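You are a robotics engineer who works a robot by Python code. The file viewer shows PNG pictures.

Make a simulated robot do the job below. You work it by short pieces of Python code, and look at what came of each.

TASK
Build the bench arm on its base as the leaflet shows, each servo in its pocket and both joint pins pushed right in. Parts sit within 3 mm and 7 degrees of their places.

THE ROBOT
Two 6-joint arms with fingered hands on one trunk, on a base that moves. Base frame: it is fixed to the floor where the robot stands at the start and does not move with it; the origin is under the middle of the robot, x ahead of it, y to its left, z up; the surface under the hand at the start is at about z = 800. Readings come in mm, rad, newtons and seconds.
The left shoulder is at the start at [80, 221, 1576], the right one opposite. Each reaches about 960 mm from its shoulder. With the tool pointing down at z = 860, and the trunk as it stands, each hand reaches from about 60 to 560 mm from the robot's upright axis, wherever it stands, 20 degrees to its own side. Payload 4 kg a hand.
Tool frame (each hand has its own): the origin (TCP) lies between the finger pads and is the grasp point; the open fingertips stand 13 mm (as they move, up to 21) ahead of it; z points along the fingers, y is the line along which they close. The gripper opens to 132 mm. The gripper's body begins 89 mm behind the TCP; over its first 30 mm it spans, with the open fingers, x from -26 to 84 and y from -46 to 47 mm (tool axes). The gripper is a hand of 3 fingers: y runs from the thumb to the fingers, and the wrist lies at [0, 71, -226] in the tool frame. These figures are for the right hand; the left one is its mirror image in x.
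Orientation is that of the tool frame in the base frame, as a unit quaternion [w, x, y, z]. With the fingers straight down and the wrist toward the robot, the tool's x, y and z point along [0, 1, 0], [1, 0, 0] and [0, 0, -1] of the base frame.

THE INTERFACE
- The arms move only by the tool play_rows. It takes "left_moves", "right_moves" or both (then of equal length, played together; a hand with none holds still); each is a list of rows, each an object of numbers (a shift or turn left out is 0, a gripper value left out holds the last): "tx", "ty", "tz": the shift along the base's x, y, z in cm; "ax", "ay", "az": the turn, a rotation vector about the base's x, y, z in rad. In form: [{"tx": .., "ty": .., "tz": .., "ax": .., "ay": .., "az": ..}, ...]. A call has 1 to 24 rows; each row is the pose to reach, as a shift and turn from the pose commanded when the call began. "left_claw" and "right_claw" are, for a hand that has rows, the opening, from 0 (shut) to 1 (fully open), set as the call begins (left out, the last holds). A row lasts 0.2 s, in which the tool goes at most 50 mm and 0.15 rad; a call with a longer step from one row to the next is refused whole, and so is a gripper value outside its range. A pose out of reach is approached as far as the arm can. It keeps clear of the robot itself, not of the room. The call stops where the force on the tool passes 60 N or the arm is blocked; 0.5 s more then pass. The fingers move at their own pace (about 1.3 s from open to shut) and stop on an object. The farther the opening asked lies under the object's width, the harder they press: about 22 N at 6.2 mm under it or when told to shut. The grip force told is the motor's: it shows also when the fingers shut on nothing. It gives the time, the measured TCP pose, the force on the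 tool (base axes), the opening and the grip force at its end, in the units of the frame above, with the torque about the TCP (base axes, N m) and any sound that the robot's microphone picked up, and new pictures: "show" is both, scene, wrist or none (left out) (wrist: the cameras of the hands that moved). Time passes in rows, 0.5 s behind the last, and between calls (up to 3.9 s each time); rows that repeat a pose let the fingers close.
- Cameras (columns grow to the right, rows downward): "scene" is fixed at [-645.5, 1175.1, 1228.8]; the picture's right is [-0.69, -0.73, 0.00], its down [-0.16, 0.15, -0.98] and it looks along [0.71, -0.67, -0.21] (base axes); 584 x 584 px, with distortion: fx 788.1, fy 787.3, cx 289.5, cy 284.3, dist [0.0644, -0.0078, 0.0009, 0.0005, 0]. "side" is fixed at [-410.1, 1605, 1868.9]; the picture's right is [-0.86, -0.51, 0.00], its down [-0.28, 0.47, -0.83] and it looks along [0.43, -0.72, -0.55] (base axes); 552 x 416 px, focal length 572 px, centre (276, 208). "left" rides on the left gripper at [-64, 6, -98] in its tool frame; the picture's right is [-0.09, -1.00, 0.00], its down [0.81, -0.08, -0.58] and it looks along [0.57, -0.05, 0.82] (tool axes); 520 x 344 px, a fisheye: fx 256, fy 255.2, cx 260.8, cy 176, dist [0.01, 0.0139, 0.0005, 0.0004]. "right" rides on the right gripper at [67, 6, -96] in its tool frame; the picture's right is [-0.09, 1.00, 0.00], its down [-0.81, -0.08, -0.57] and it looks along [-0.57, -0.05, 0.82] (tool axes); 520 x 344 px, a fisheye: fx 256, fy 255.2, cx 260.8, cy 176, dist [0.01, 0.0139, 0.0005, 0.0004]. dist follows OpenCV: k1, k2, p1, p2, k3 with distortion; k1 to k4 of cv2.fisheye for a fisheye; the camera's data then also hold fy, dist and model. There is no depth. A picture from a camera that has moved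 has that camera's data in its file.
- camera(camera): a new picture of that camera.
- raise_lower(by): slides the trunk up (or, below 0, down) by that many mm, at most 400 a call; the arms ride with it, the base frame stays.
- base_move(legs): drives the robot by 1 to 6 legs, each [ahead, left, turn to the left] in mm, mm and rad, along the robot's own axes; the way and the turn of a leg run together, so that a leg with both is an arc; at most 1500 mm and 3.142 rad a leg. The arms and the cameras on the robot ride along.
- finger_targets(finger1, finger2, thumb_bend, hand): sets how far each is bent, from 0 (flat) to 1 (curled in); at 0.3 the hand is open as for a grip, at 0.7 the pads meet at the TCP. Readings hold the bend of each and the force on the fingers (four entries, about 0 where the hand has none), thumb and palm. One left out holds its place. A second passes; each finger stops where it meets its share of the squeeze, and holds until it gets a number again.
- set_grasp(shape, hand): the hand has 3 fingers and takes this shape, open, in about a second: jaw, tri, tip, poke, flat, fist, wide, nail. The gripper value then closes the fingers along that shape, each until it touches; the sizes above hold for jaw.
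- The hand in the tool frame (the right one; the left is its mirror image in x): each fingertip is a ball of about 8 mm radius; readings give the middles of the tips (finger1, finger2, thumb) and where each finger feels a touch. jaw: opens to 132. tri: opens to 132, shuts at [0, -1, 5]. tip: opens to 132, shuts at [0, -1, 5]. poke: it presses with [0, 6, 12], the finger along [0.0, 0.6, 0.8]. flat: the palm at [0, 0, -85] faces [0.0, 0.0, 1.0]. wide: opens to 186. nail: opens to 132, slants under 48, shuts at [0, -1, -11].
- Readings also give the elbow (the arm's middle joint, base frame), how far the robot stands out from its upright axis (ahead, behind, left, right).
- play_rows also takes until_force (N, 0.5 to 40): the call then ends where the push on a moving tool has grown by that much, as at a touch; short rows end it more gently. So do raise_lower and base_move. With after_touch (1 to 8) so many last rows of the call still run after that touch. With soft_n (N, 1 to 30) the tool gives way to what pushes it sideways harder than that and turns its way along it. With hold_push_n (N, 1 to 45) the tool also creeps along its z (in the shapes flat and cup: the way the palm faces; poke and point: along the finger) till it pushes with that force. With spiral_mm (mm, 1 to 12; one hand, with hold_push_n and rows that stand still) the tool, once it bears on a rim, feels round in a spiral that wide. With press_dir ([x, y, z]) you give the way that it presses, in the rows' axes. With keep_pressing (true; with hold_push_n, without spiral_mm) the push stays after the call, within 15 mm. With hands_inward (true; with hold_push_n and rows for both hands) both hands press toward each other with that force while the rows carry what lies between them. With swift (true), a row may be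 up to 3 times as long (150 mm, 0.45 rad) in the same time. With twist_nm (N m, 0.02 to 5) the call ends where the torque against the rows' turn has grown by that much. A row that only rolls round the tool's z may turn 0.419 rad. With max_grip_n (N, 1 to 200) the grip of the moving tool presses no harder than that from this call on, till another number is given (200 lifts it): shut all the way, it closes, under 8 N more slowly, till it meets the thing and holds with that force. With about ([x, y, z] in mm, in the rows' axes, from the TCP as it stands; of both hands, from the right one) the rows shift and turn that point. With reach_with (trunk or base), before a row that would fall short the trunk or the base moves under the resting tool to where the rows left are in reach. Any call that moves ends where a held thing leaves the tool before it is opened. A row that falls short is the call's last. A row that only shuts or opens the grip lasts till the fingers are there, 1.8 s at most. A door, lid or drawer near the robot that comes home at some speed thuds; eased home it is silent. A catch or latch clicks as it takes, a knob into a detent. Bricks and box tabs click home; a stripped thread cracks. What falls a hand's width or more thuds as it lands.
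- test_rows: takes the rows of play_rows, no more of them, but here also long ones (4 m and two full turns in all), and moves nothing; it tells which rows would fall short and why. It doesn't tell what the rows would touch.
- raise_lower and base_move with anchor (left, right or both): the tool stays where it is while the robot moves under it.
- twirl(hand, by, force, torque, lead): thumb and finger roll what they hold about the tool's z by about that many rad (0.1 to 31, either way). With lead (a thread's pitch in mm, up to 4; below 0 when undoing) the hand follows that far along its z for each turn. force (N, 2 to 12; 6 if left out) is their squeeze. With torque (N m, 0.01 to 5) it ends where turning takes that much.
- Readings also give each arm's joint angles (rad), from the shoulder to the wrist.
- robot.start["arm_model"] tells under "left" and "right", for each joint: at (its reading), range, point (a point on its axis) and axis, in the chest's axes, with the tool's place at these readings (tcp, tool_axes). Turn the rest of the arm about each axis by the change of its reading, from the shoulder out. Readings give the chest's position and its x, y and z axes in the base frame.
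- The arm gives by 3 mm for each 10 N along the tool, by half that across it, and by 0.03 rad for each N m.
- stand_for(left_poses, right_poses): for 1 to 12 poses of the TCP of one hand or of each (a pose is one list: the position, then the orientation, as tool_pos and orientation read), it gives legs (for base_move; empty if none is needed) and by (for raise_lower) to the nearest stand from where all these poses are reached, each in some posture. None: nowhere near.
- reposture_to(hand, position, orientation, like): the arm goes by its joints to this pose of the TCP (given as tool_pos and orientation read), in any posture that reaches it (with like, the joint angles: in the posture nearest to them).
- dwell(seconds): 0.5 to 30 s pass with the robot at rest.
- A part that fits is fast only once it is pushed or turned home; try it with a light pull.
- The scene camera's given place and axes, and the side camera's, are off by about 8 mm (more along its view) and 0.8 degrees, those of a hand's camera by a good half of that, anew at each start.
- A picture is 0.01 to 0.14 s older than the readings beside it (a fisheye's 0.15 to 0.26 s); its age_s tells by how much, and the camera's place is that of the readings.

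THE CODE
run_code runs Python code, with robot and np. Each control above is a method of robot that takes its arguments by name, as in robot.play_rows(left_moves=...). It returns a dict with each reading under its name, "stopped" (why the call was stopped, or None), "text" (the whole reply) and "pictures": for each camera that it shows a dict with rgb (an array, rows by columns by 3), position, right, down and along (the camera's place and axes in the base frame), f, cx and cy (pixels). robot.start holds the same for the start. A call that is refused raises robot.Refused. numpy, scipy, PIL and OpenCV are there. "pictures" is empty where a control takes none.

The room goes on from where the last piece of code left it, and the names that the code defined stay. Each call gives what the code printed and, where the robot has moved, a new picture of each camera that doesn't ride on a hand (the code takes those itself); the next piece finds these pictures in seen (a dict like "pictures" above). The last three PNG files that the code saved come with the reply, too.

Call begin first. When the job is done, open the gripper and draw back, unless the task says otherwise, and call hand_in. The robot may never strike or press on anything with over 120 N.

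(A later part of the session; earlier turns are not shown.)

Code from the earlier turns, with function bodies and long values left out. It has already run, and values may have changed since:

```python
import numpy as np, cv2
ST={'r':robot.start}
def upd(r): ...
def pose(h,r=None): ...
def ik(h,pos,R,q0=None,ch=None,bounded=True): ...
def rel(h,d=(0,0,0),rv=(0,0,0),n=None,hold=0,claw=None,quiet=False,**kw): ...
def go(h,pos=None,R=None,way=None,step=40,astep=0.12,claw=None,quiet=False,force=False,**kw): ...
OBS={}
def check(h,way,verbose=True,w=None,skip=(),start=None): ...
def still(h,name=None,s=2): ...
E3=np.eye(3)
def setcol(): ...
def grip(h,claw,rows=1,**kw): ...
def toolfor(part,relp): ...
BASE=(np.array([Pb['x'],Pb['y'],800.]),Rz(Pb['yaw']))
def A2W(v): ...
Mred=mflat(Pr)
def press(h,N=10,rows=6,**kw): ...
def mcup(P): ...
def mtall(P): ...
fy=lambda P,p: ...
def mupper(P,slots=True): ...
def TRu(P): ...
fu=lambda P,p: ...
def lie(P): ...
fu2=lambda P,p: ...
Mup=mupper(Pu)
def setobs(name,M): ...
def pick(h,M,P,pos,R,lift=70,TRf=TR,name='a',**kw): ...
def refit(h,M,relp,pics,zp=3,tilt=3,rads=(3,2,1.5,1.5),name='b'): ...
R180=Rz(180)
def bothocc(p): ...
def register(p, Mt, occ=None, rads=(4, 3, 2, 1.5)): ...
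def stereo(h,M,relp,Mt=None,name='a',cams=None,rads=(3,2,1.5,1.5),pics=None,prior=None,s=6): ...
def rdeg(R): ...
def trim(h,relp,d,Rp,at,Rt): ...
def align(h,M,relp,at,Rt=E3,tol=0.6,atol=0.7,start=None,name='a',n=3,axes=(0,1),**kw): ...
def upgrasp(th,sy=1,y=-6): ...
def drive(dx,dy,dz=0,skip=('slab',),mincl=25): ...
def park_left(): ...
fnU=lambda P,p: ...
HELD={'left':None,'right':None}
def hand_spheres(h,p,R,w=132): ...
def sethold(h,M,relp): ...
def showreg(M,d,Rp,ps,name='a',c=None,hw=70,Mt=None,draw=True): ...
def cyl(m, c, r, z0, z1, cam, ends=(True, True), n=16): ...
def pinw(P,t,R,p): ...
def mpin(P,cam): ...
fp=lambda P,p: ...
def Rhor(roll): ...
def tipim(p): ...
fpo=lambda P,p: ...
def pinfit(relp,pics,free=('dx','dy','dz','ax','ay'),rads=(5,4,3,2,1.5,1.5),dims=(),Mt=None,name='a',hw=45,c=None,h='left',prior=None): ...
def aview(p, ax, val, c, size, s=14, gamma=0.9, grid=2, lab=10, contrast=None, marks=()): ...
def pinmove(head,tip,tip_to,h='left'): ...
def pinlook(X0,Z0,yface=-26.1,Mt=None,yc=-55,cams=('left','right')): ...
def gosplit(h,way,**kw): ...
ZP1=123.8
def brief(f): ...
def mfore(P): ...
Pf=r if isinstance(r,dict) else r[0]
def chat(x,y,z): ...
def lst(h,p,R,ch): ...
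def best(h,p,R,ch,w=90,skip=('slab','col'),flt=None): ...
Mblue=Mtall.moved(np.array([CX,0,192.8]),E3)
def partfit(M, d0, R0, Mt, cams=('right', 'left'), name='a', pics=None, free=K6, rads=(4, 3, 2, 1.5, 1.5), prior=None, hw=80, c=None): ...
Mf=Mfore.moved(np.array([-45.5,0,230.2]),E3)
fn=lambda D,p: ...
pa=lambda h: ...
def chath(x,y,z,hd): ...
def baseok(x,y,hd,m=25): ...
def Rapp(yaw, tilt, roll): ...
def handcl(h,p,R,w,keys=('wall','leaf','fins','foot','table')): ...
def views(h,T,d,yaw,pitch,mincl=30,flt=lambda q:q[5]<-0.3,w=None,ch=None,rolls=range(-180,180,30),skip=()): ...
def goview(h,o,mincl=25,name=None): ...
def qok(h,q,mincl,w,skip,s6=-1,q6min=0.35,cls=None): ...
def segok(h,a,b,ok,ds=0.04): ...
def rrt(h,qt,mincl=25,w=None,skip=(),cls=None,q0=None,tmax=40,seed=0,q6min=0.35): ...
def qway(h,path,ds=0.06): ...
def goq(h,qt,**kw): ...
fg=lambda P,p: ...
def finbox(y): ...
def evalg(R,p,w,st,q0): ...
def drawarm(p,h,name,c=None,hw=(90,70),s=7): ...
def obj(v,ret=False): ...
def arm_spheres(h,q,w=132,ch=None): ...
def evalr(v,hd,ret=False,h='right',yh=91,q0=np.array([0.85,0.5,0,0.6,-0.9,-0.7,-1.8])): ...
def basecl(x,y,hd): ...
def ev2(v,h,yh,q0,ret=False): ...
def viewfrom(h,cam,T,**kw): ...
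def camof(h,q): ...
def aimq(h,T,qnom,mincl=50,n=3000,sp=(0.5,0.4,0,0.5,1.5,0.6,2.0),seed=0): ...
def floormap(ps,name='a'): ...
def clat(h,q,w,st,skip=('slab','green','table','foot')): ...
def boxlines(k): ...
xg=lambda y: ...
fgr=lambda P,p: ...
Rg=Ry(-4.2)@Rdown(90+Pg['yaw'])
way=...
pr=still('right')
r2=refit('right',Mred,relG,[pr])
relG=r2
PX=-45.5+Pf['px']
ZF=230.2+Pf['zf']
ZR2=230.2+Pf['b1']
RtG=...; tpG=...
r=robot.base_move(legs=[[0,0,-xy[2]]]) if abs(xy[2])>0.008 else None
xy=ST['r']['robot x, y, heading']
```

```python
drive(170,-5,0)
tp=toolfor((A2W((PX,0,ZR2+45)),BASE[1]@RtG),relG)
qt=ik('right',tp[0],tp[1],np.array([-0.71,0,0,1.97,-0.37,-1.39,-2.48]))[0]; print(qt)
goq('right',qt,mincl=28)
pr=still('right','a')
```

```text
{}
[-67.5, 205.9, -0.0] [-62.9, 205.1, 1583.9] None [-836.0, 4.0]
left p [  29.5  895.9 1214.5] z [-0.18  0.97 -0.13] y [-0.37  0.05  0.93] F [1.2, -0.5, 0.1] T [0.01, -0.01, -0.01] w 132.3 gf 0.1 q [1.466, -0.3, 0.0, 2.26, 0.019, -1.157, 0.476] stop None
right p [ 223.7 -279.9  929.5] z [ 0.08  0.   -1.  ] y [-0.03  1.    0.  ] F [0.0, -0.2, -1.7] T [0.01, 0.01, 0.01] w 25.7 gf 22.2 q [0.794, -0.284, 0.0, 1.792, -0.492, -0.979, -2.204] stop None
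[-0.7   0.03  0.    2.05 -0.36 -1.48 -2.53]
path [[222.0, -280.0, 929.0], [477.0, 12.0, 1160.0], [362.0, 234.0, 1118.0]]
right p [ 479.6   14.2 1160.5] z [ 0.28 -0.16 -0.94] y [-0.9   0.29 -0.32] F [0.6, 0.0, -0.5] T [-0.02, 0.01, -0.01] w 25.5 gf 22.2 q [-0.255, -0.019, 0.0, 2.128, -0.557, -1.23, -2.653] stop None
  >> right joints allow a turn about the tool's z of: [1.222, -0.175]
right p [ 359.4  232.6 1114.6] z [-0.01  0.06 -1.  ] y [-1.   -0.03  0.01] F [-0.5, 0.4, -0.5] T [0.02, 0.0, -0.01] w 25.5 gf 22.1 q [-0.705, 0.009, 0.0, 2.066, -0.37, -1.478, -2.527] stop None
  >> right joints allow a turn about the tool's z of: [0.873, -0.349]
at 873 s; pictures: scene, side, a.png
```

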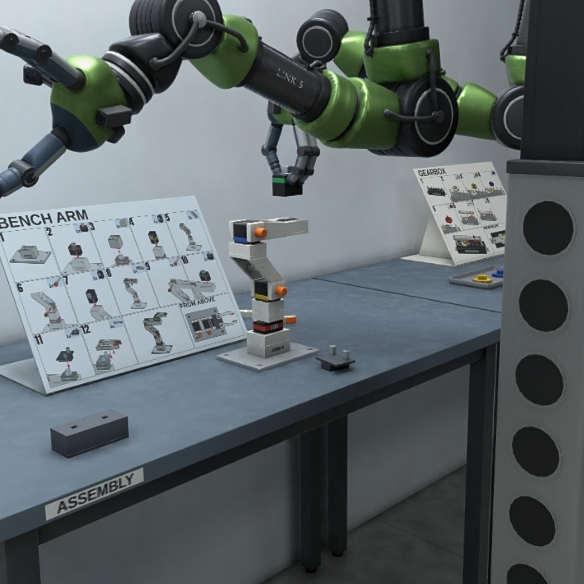

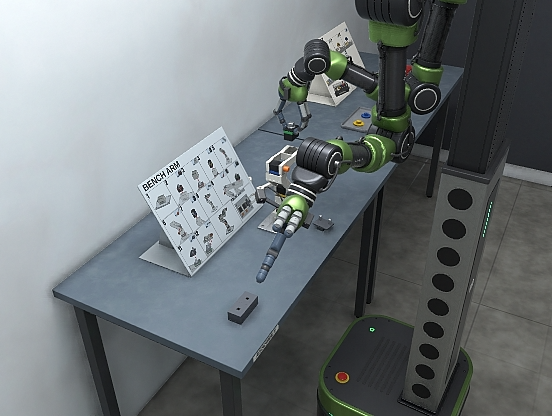

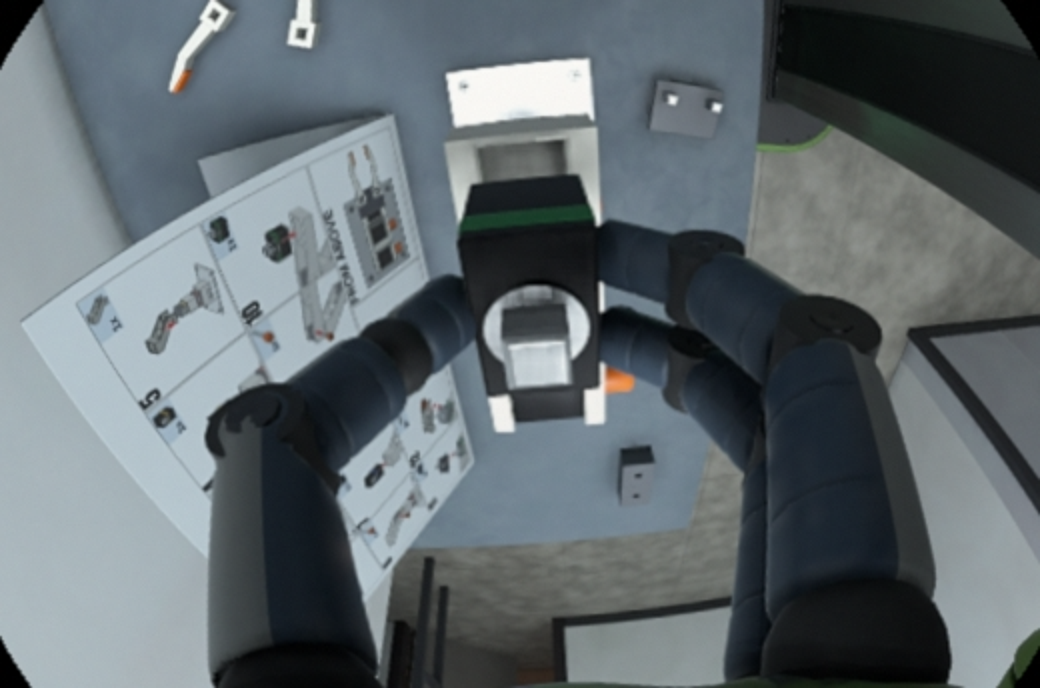

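```python
relG=refit('right',Mred,relG,[pr]); sethold('right',Mred,relG); print(relG[0])
T=A2W((PX,0,ZR2+8))
for yaw,pitch,d in [(0,15,220),(-15,15,220),(-30,15,220),(-45,15,230),(-30,25,220),(-15,5,220)]:
    o=views('left',T,d,yaw,pitch,mincl=30,rolls=range(-180,180,45))
    print(yaw,pitch,d,[(round(x[0],1),x[1],np.round(x[2][0]).tolist(),np.round(x[3],2).tolist(),x[4],round(x[5])) for x in o[:2]])
```

```text
dx=0.05(0.2) dy=0.02(0.3) dz=-0.01(0.4) ax=0.34(0.4) ay=0.03(0.4) az=0.10(0.4) | n 113 med 0.19
[ 0.67 -0.61 33.47]
0 15 220 [(4.2, -45, [266.0, 234.0, 1075.0], [-0.97, -0.54, 0.0, 2.26, -0.49, -1.59, -0.06], 'other', 34)]
-15 15 220 [(4.0, -45, [269.0, 259.0, 1075.0], [-0.63, -0.64, 0.0, 2.31, -0.34, -1.3, -0.59], 'head2', 31), (5.7, 0, [268.0, 258.0, 1073.0], [-1.13, -0.45, 0.0, 2.17, -1.0, -1.79, -0.74], 'head2', 33)]
-30 15 220 []
-45 15 230 []
-30 25 220 [(6.8, 45, [282.0, 280.0, 1088.0], [-1.23, -0.5, 0.0, 2.09, -1.44, -1.53, -1.37], 'other', 40)]
-15 5 220 []
at 873 s; pictures: b.png
```

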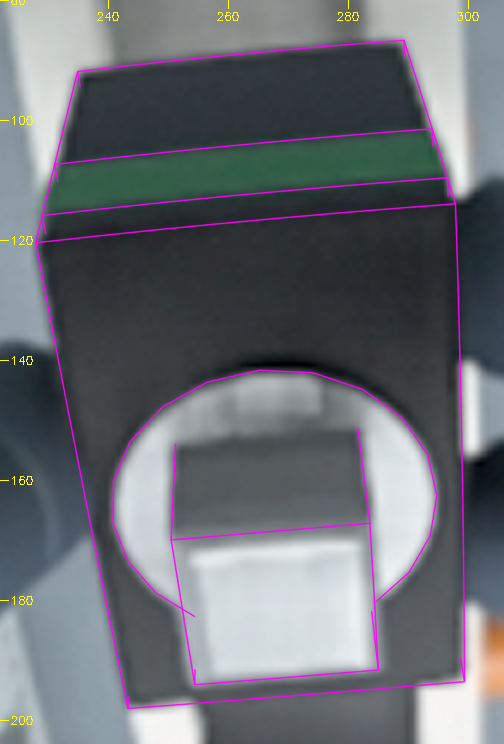

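```python
tp=toolfor((A2W((PX,0,ZR2+10)),BASE[1]@RtG),relG)
go('right',tp[0],tp[1],step=12)
best_=None
for yaw,pitch,d in [(-15,12,250),(-25,15,250),(-10,8,250),(-20,20,250)]:
    o=views('left',T,d,yaw,pitch,mincl=42,rolls=range(-180,180,30))
    print(yaw,pitch,d,[(round(x[0],1),x[1],np.round(x[2][0]).tolist(),np.round(x[3],2).tolist(),x[4],round(x[5])) for x in o[:2]])
    if o and best_ is None: best_=o[0]
```

```text
right p [ 365.   234.2 1082.2] z [-0.    0.07 -1.  ] y [-1.   -0.03  0.  ] F [0.2, -0.6, -0.5] T [0.0, -0.02, -0.04] w 25.5 gf 21.6 q [-0.698, -0.019, 0.0, 1.995, -0.368, -1.374, -2.491] stop None
  >> right joints allow a turn about the tool's z of: [1.047, -0.349]
-15 12 250 [(3.8, -60, [239.0, 267.0, 1077.0], [-0.46, -0.79, 0.0, 2.3, -0.09, -1.0, -0.63], 'other', 55), (4.7, -30, [239.0, 266.0, 1076.0], [-0.99, -0.68, 0.0, 2.32, -0.66, -1.48, -0.37], 'head2', 51)]
-25 15 250 [(4.0, -60, [248.0, 287.0, 1083.0], [-0.05, -0.71, 0.0, 2.32, 0.21, -1.19, -1.28], 'other', 50), (5.6, 0, [247.0, 286.0, 1081.0], [-1.11, -0.63, 0.0, 2.29, -0.99, -1.59, -0.79], 'head2', 46)]
-10 8 250 [(3.9, -60, [235.0, 257.0, 1068.0], [-0.79, -0.8, 0.0, 2.25, -0.37, -0.97, -0.11], 'other', 61), (4.8, -30, [235.0, 256.0, 1067.0], [-1.18, -0.64, 0.0, 2.25, -0.73, -1.59, -0.11], 'head2', 58)]
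-20 20 250 [(3.9, -60, [248.0, 276.0, 1094.0], [-0.25, -0.69, 0.0, 2.38, 0.06, -1.31, -0.96], 'other', 42), (5.8, 0, [247.0, 275.0, 1092.0], [-1.12, -0.53, 0.0, 2.31, -0.95, -1.78, -0.89], 'head2', 56)]
at 874 s; pictures: scene, side
```

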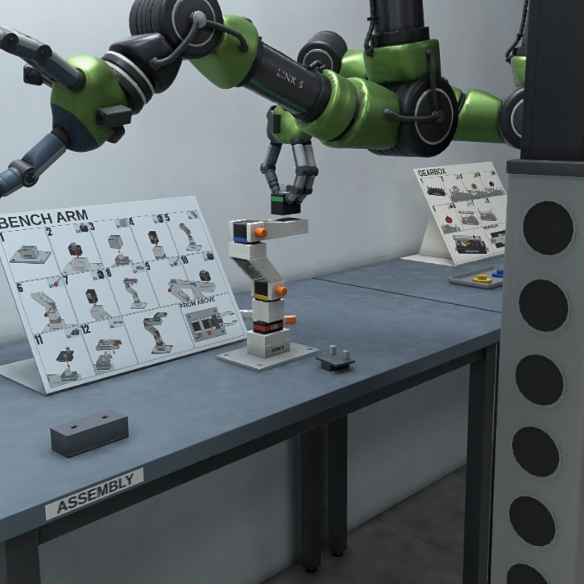

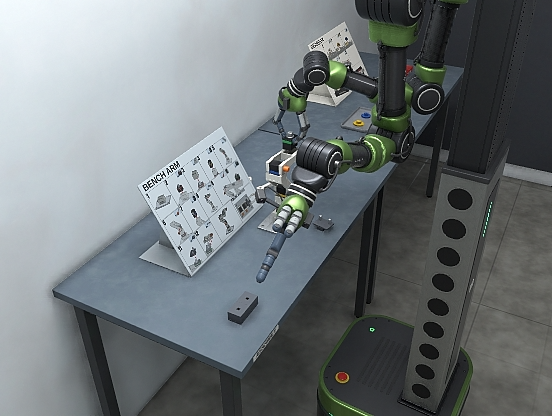

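```python
goq('left',best_[3],mincl=30,cls={'col':20})
TOP8=Mf+Mblue+Mup.moved(np.array([0,0,ZP1]),E3)
d,Rp,relG=stereo('right',Mred,relG,Mt=TOP8); print(rdeg(RtG.T@Rp))
```

```text
path [[26.0, 896.0, 1215.0], [441.0, 602.0, 1031.0], [274.0, 378.0, 1056.0], [239.0, 267.0, 1077.0]]
left p [ 440.3  600.5 1030.3] z [ 0.9   0.1  -0.43] y [ 0.44 -0.25  0.86] F [-1.3, -0.2, 0.0] T [-0.02, -0.01, 0.0] w 132.3 gf 0.1 q [0.49, -0.258, 0.0, 1.876, -0.028, -1.127, -0.562] stop None
  >> left joints allow a turn about the tool's z of: [1.745, -3.84]
left p [ 275.   379.5 1056.6] z [ 0.81 -0.28 -0.51] y [ 0.43 -0.3   0.85] F [-0.7, 0.6, 0.2] T [0.01, -0.01, 0.0] w 132.3 gf 0.0 q [-0.045, -0.777, 0.0, 2.293, 0.003, -1.166, -0.38] stop None
  >> left joints allow a turn about the tool's z of: [2.269, -0.349]
left p [ 238.5  265.7 1077.1] z [ 0.58 -0.68 -0.45] y [-0.04 -0.57  0.82] F [0.0, 0.4, -0.3] T [-0.02, -0.03, -0.04] w 132.3 gf 0.1 q [-0.499, -0.798, 0.0, 2.306, -0.113, -0.998, -0.588] stop None
  >> left joints allow a turn about the tool's z of: [1.745, -1.92]
reg [array([-0.49,  0.12, -0.11]), array([-0.95, -0.82,  1.42])] inhand [-0.11  0.11  0.84  0.03 -0.59 -0.06] | at [ 50.19   2.43 250.49]
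[-0.16 -0.64 -0.08]
at 883 s; pictures: scene, side, a.png
```

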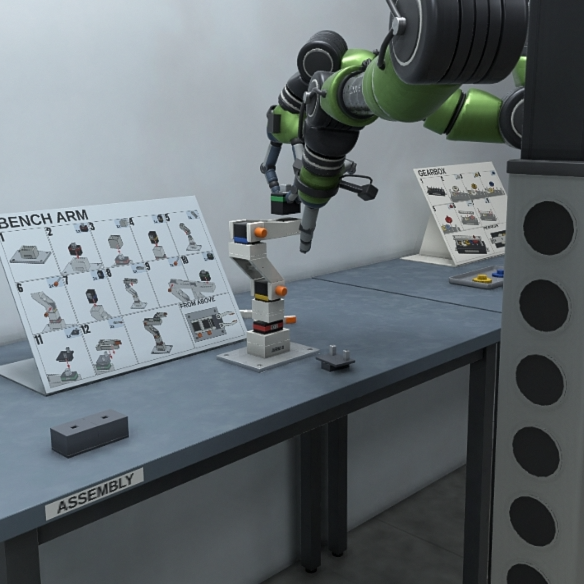

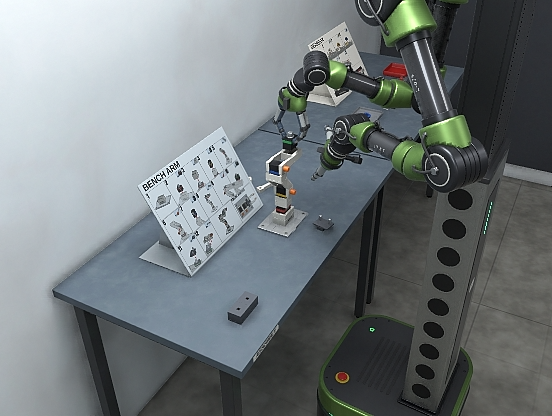

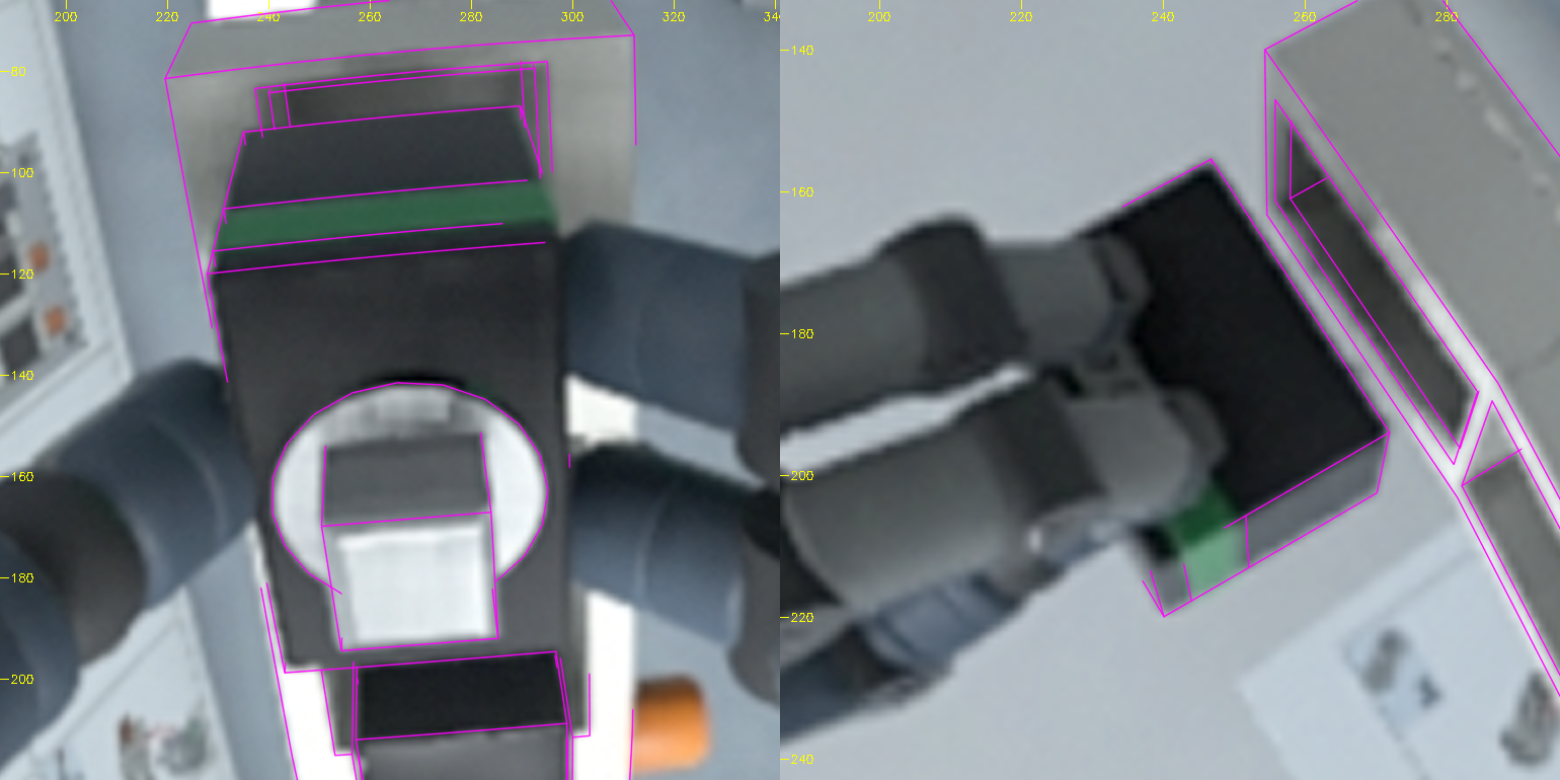

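```python
out=align('right',Mred,relG,(PX,0,ZR2+3.5),Rt=RtG,start=(d,Rp),tol=0.45,atol=0.7,Mt=TOP8,n=4)
relG=out[1]
```

```text
err [-0.55 -2.43 -7.77] [-0.16 -0.64  0.08]
reg [array([-0.36,  0.35,  0.04]), array([-0.82, -0.92,  1.51])] inhand [-0.21 -0.03  0.23  0.03  0.25 -0.38] | at [ 50.3    0.18 242.86]
   err [-0.65 -0.18 -0.14] [-0.18  0.28  0.46]
reg [array([-0.21,  0.36,  0.23]), array([-0.79, -0.94,  1.55])] inhand [-0.02 -0.09 -0.03 -0.16  0.07 -0.12] | at [ 49.54   0.2  242.73]
   err [ 0.11 -0.2  -0.01] [-0.18  0.42  0.05]
at 886 s; pictures: scene, side, a.png
```

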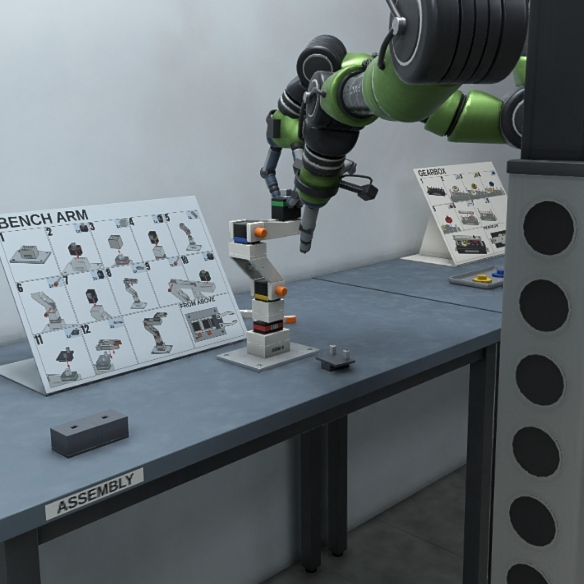

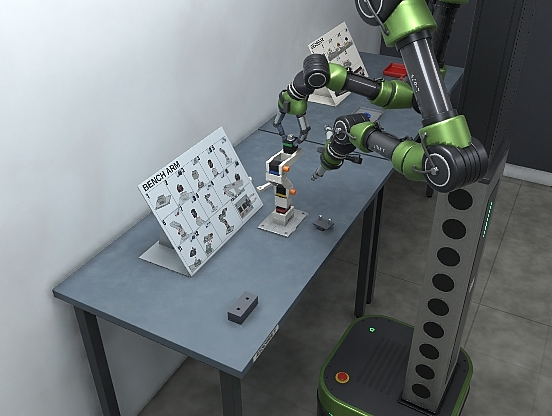

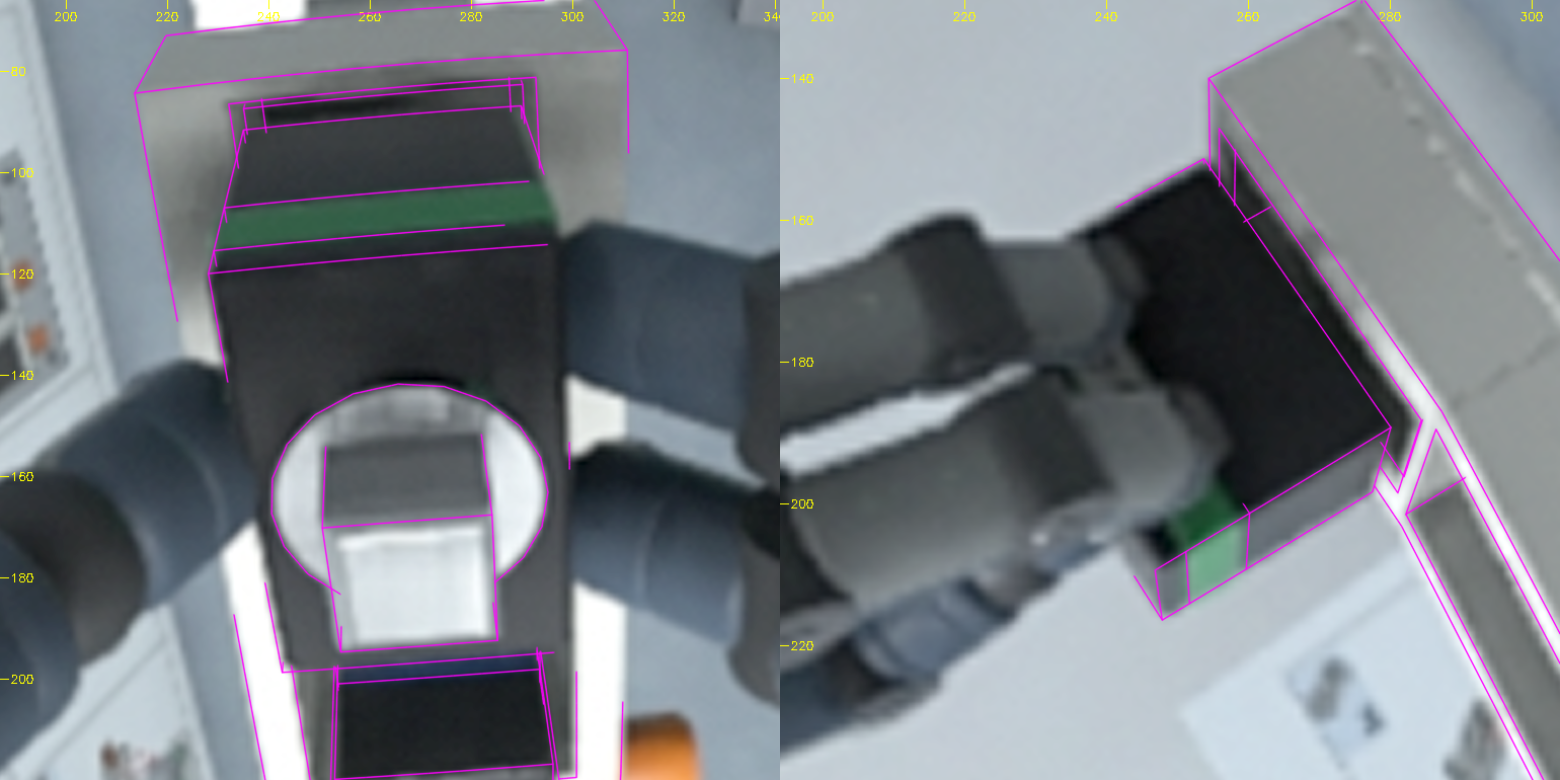

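```python
r=rel('right',(0,0,-24),n=24,until_force=3.5); print([l for l in r['text'].split('\n') if 'heard' in l] if r else None)
d,Rp,relG=stereo('right',Mred,relG,Mt=TOP8); print(rdeg(RtG.T@Rp), ST['r']['right_mean force'])
```

```text
right p [ 361.3  236.  1053.5] z [-0.    0.06 -1.  ] y [-1.   -0.04  0.  ] F [-0.6, -1.1, 1.1] T [-0.06, 0.04, 0.04] w 26.1 gf 22.2 q [-0.71, -0.035, 0.0, 1.925, -0.386, -1.304, -2.461] stop stopped in row 24 (right hand): the force on the tool changed by as much as was asked; the commanded pose now lies on the row's line, as far along as the tool got
  >> right joints allow a turn about the tool's z of: [1.222, -0.349]
  >> stopped in row 24 (right hand): the force on the tool changed by as much as was asked; the commanded pose now lies on the row's line, as far along as the tool got
[]
reg [array([-0.33, -0.47,  0.2 ]), array([-0.23, -0.77,  1.17])] inhand [-0.59  0.09  0.09  0.16  0.82  0.54] | at [ 50.31   0.01 221.16]
[0.05 1.57 0.3 ] [-0.52, -0.81, 1.23]
at 892 s; pictures: scene, side, a.png
```

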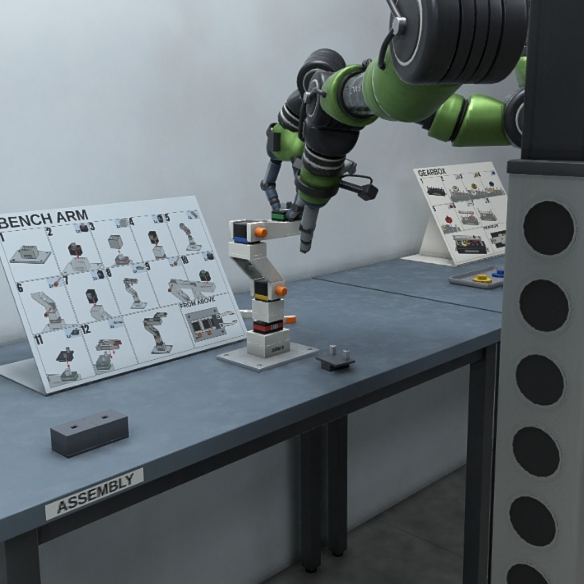

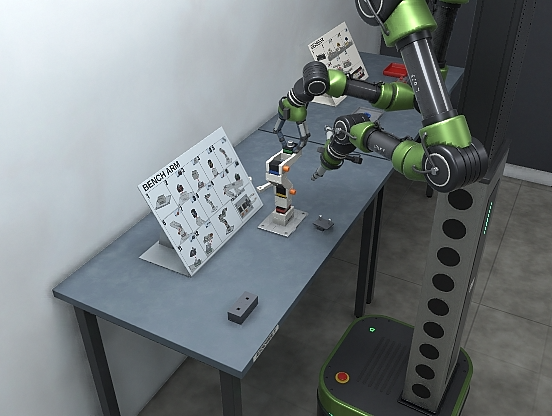

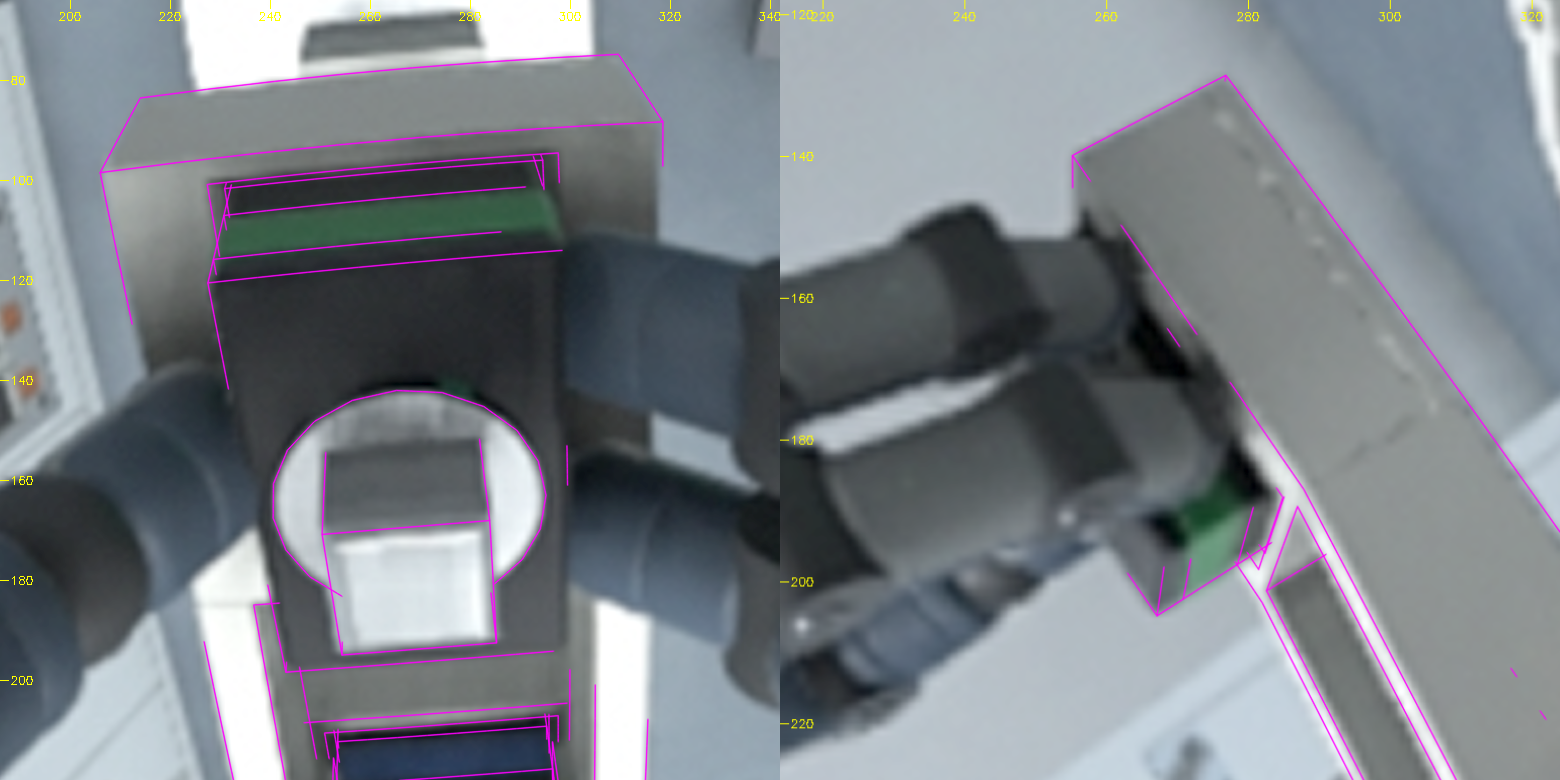

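```python
z0=pose('right')[0]
r=rel('right',(0,0,-5),n=12,until_force=6)
print([l for l in ST['r']['text'].split('\n') if 'heard' in l or 'sound' in l])
d,Rp,relG=stereo('right',Mred,relG,Mt=TOP8); print(rdeg(RtG.T@Rp), ST['r']['right_mean force'], pose('right')[0]-z0)
print([np.round(p['reg'],2) for p in ST['ps']])
```

```text
right p [ 361.3  235.8 1053.1] z [-0.    0.06 -1.  ] y [-1.   -0.04  0.  ] F [-0.3, -1.5, 3.2] T [-0.02, 0.04, -0.01] w 25.4 gf 21.7 q [-0.71, -0.035, 0.0, 1.923, -0.387, -1.304, -2.461] stop stopped in row 11 (right hand): the force on the tool changed by as much as was asked; the commanded pose now lies on the row's line, as far along as the tool got
  >> right joints allow a turn about the tool's z of: [1.222, -0.349]
  >> stopped in row 11 (right hand): the force on the tool changed by as much as was asked; the commanded pose now lies on the row's line, as far along as the tool got
[]
reg [array([-0.55, -1.14, -0.03]), array([-0.44, -1.03,  1.09])] inhand [-0.41  0.18  0.32  0.23  0.37 -0.07] | at [ 50.59  -0.14 221.14]
[0.27 2.05 0.25] [-0.45, -1.36, 2.54] [-0.2 -0.3 -0.4]
[array([-0.55, -1.14, -0.03,  0.59,  0.09,  0.1 ]), array([-0.44, -1.03,  1.09,  0.31,  0.34, -0.04])]
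at 895 s; pictures: scene, side, a.png
```

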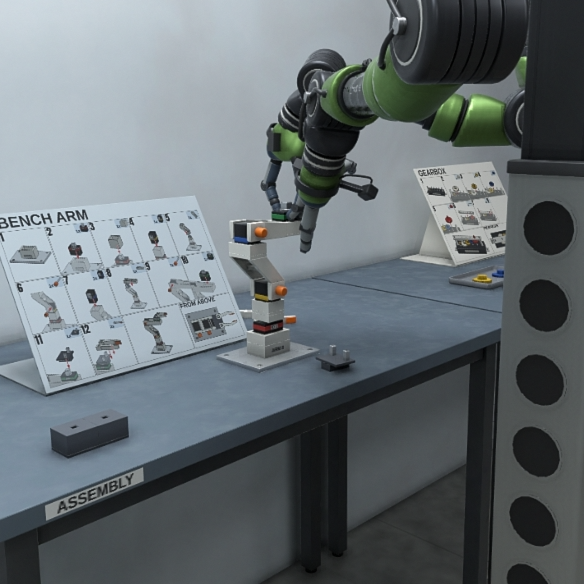

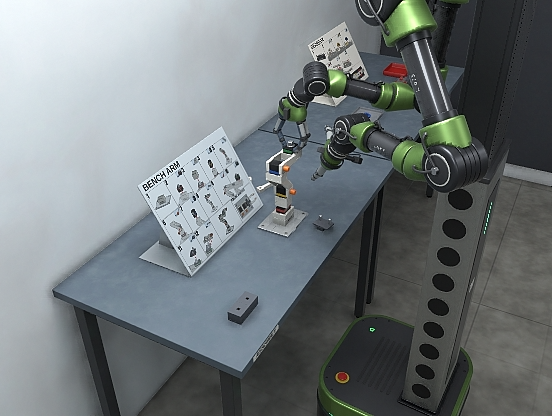

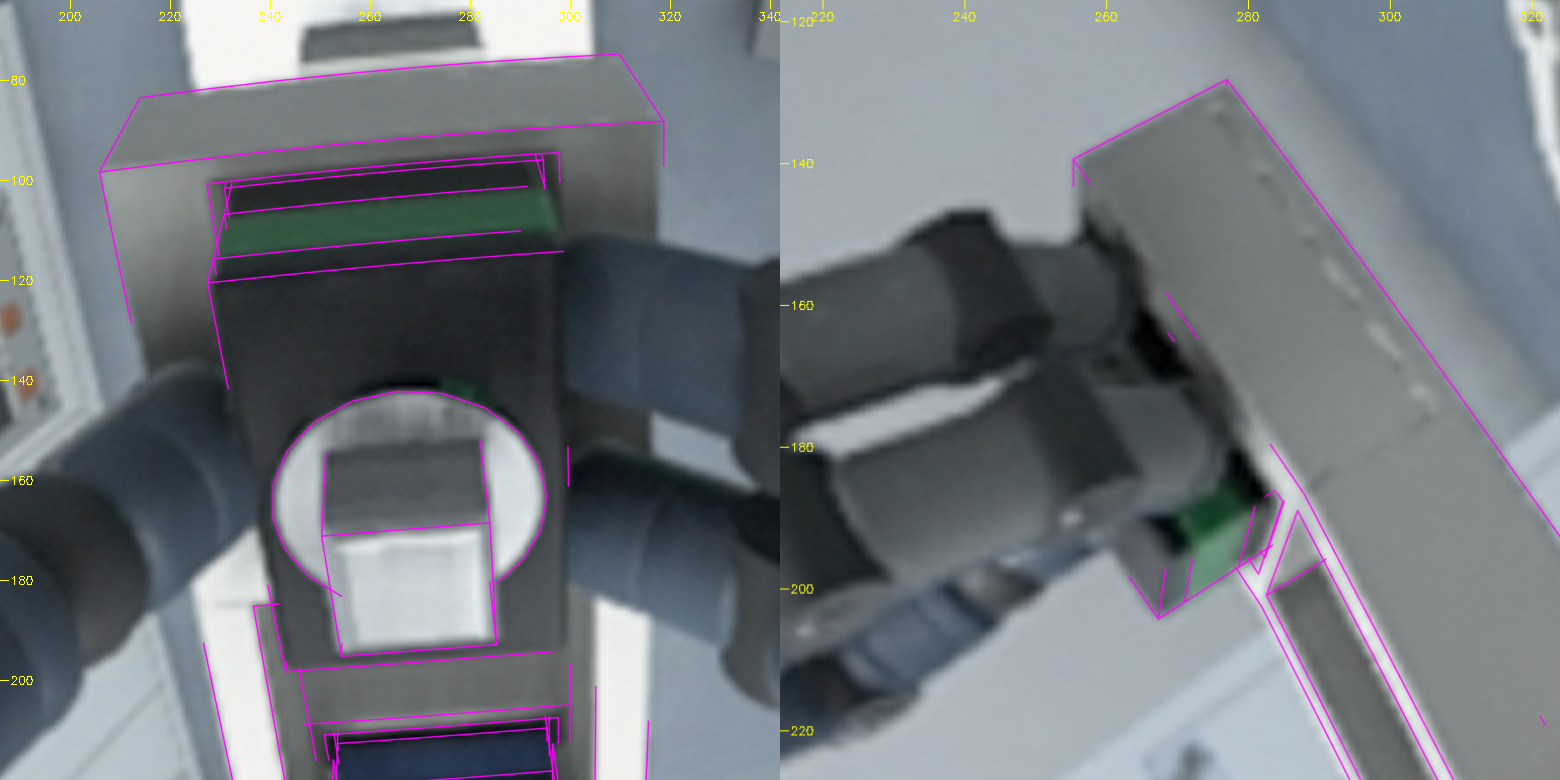

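```python
r=press('right',8,rows=10,press_dir=[0,0,-1])
print(ST['r']['text'])
d,Rp,relG=stereo('right',Mred,relG,Mt=TOP8); print(rdeg(RtG.T@Rp), ST['r']['right_mean force'], pose('right')[0]-z0)
print([np.round(p['reg'],2) for p in ST['ps']])
```

```text
right p [ 361.4  234.2 1051.5] z [-0.01  0.06 -1.  ] y [-1.   -0.04  0.  ] F [-0.2, -2.7, 7.1] T [-0.08, 0.09, -0.04] w 25.5 gf 22.0 q [-0.71, -0.035, 0.0, 1.922, -0.387, -1.3, -2.459] stop None
  mean [-0.03, -2.33, 6.41]
  >> right joints allow a turn about the tool's z of: [1.222, -0.349]
time: 897.5
left_tool_pos: [237.2, 266.6, 1076.9]
left_orientation: [0.445, 0.841, 0.125, 0.281]
left_wrist_force: [0.9, 0.7, -0.4]
left_mean force: [0.02, 0.12, -0.06]
left_wrist_torque: [0.02, 0.04, -0.01]
left_gripper_width: 132.3
left_gripper_force: 0.2
left_shape: jaw
left_bend: [0.3, 0.3, 0.28]
left_finger forces: [0.0, 0.0, 0.0, 0.1, 0.0, 0.0]
left_fingertips: [[-11.9, 74.4, 5.1], [11.7, 74.2, 5.7], [-0.3, -75.0, 3.6]]
left_joint angles: [-0.497, -0.798, 0.0, 2.306, -0.112, -0.998, -0.588]
left_elbow: [-195.0, 541.9, 1292.1]
right_tool_pos: [361.4, 234.2, 1051.5]
right_orientation: [-0.018, 0.72, -0.693, -0.021]
right_wrist_force: [-0.2, -2.7, 7.1]
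right_mean force: [-0.03, -2.33, 6.41]
right_wrist_torque: [-0.08, 0.09, -0.04]
right_gripper_width: 25.5
right_gripper_force: 22.0
right_shape: jaw
right_bend: [0.64, 0.63, 0.62]
right_finger forces: [18.7, 9.6, 0.0, 0.1, 23.3, 0.0]
right_fingertips: [[13.0, 18.9, 4.8], [-11.9, 19.0, 4.7], [0.2, -20.6, 3.6]]
right_touch: [[13.3, 15.2, 8.0], [-11.9, 13.6, 5.0], [0.3, -15.9, 4.0]]
right_joint angles: [-0.71, -0.035, 0.0, 1.922, -0.387, -1.3, -2.459]
right_elbow: [35.5, 1.2, 1212.2]
right joints allow a turn about the tool's z of: [1.222, -0.349]
trunk travel left (down, up): [-836.0, 4.0]
robot x, y, heading: [-67.6, 205.9, -0.0]
stands out: [489.0, 290.0, 410.0, 322.0]
chest position: [-62.5, 204.5, 1583.1]
chest axes: [[1.0, -0.0018, -0.0001], [0.0018, 1.0, -0.0001], [0.0001, 0.0001, 1.0]]
reg [array([-0.84, -2.29, -1.59]), array([-0.24,  0.1 ,  0.77])] inhand [ 0.03  0.08  0.25  0.08 -0.38 -0.16] | at [ 50.58  -0.17 220.76]
[0.31 1.86 0.1 ] [-0.31, -3.1, 7.59] [ 0. -2. -2.]
[array([-0.84, -2.29, -1.59,  0.61,  0.14,  0.02]), array([-0.24,  0.1 ,  0.77,  0.5 ,  0.26,  0.01])]
at 898 s; pictures: scene, side, a.png
```

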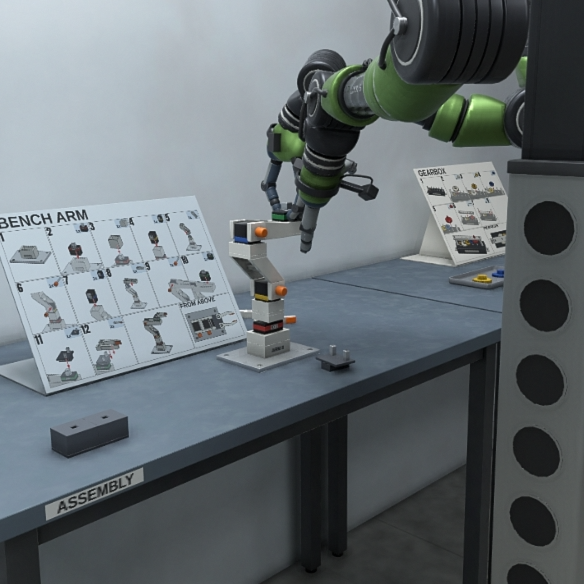

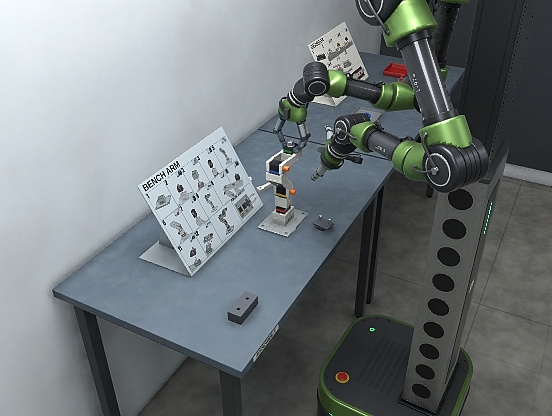

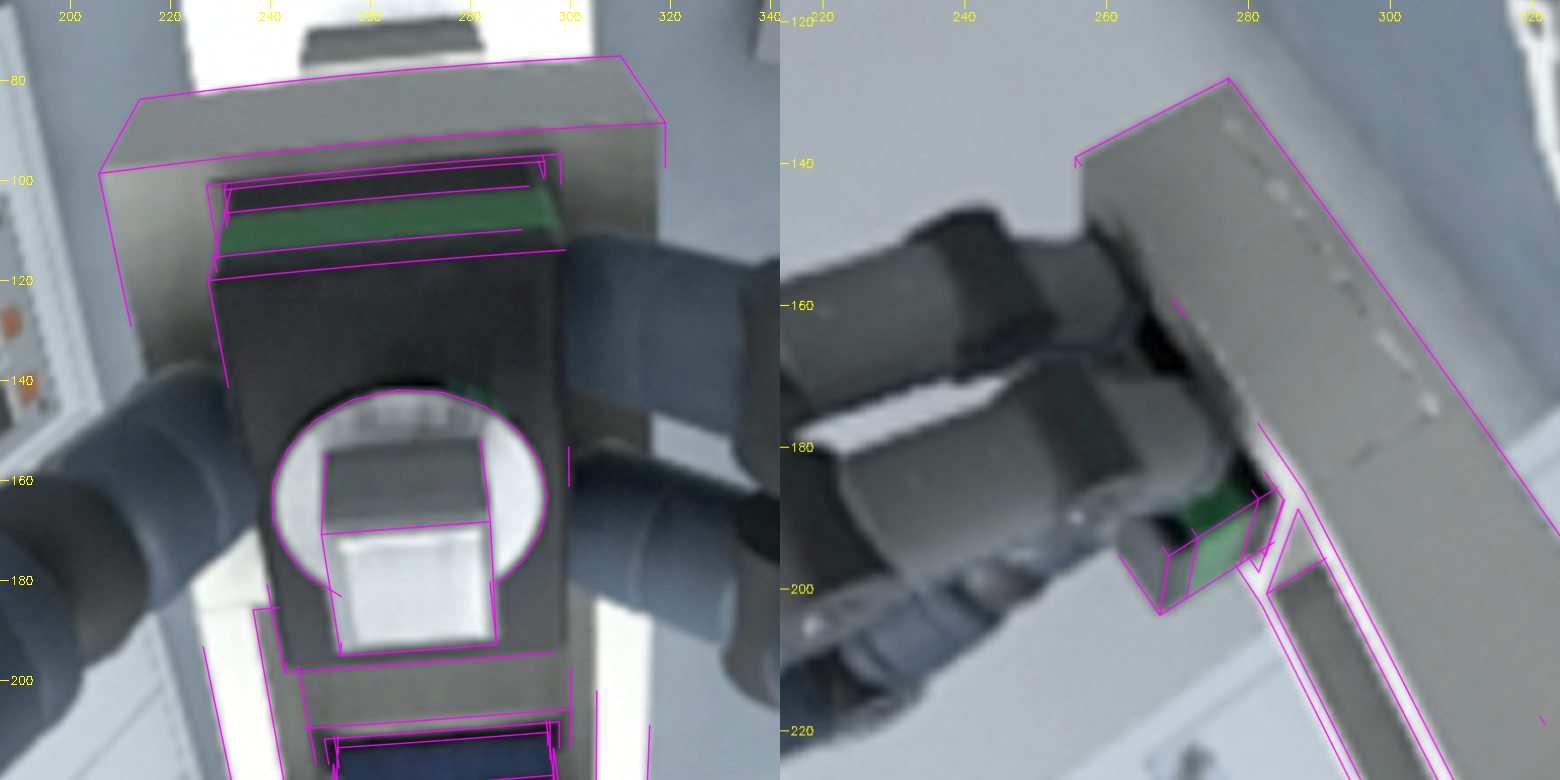

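```python
rel('right',(0,0,3.0),n=4)
print(ST['r']['right_wrist_force'])
grip('right',0.36,rows=3); HELD['right']=None
print([l for l in ST['r']['text'].split('\n') if 'heard' in l])
rel('right',(0,0,38),n=6)
dG,RG=partfit(Mred,np.array([PX,0,220.5]),RtG,TOP8)
```

```text
right p [ 361.2  236.4 1052.5] z [-0.01  0.06 -1.  ] y [-1.   -0.04  0.01] F [-0.1, -2.6, 2.9] T [-0.09, 0.05, -0.01] w 25.4 gf 22.0 q [-0.712, -0.033, 0.0, 1.923, -0.387, -1.306, -2.461] stop None
  >> right joints allow a turn about the tool's z of: [1.222, -0.349]
[-0.1, -2.6, 2.9]
right p [ 360.5  235.7 1052. ] z [-0.    0.06 -1.  ] y [-1.   -0.04  0.  ] F [0.1, -0.2, 0.6] T [0.05, -0.02, -0.03] w 49.5 gf 0.1 q [-0.71, -0.037, 0.0, 1.923, -0.386, -1.3, -2.459] stop None
  tips [[11.7, 33.1, 4.6], [-12.0, 30.6, 4.4], [-0.5, -33.2, 3.5]] ff [0.0, 0.0, 0.0, 0.0, 0.0, 0.0]
  >> right joints allow a turn about the tool's z of: [1.222, -0.349]
[]
right p [ 361.8  236.2 1089.6] z [-0.    0.06 -1.  ] y [-1.   -0.04  0.  ] F [-0.1, -0.2, -0.9] T [-0.03, -0.02, -0.03] w 49.5 gf 0.0 q [-0.712, -0.01, 0.0, 2.009, -0.377, -1.403, -2.501] stop None
  >> right joints allow a turn about the tool's z of: [1.047, -0.349]
dx=0.08(0.3) dy=0.33(0.3) dz=-0.51(0.1) ax=0.47(0.5) ay=0.07(0.4) az=-0.02(0.4) | n 307 med 0.34
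part at [ 49.57  -0.33 219.99] rot [ -0.1    0.74 179.98] reg [[0.29, -1.91, -0.84, 0.66, 0.11, 0.11], [-1.14, -0.72, 1.19, 0.36, 0.28, 0.06]]
at 903 s; pictures: scene, side, a.png
```

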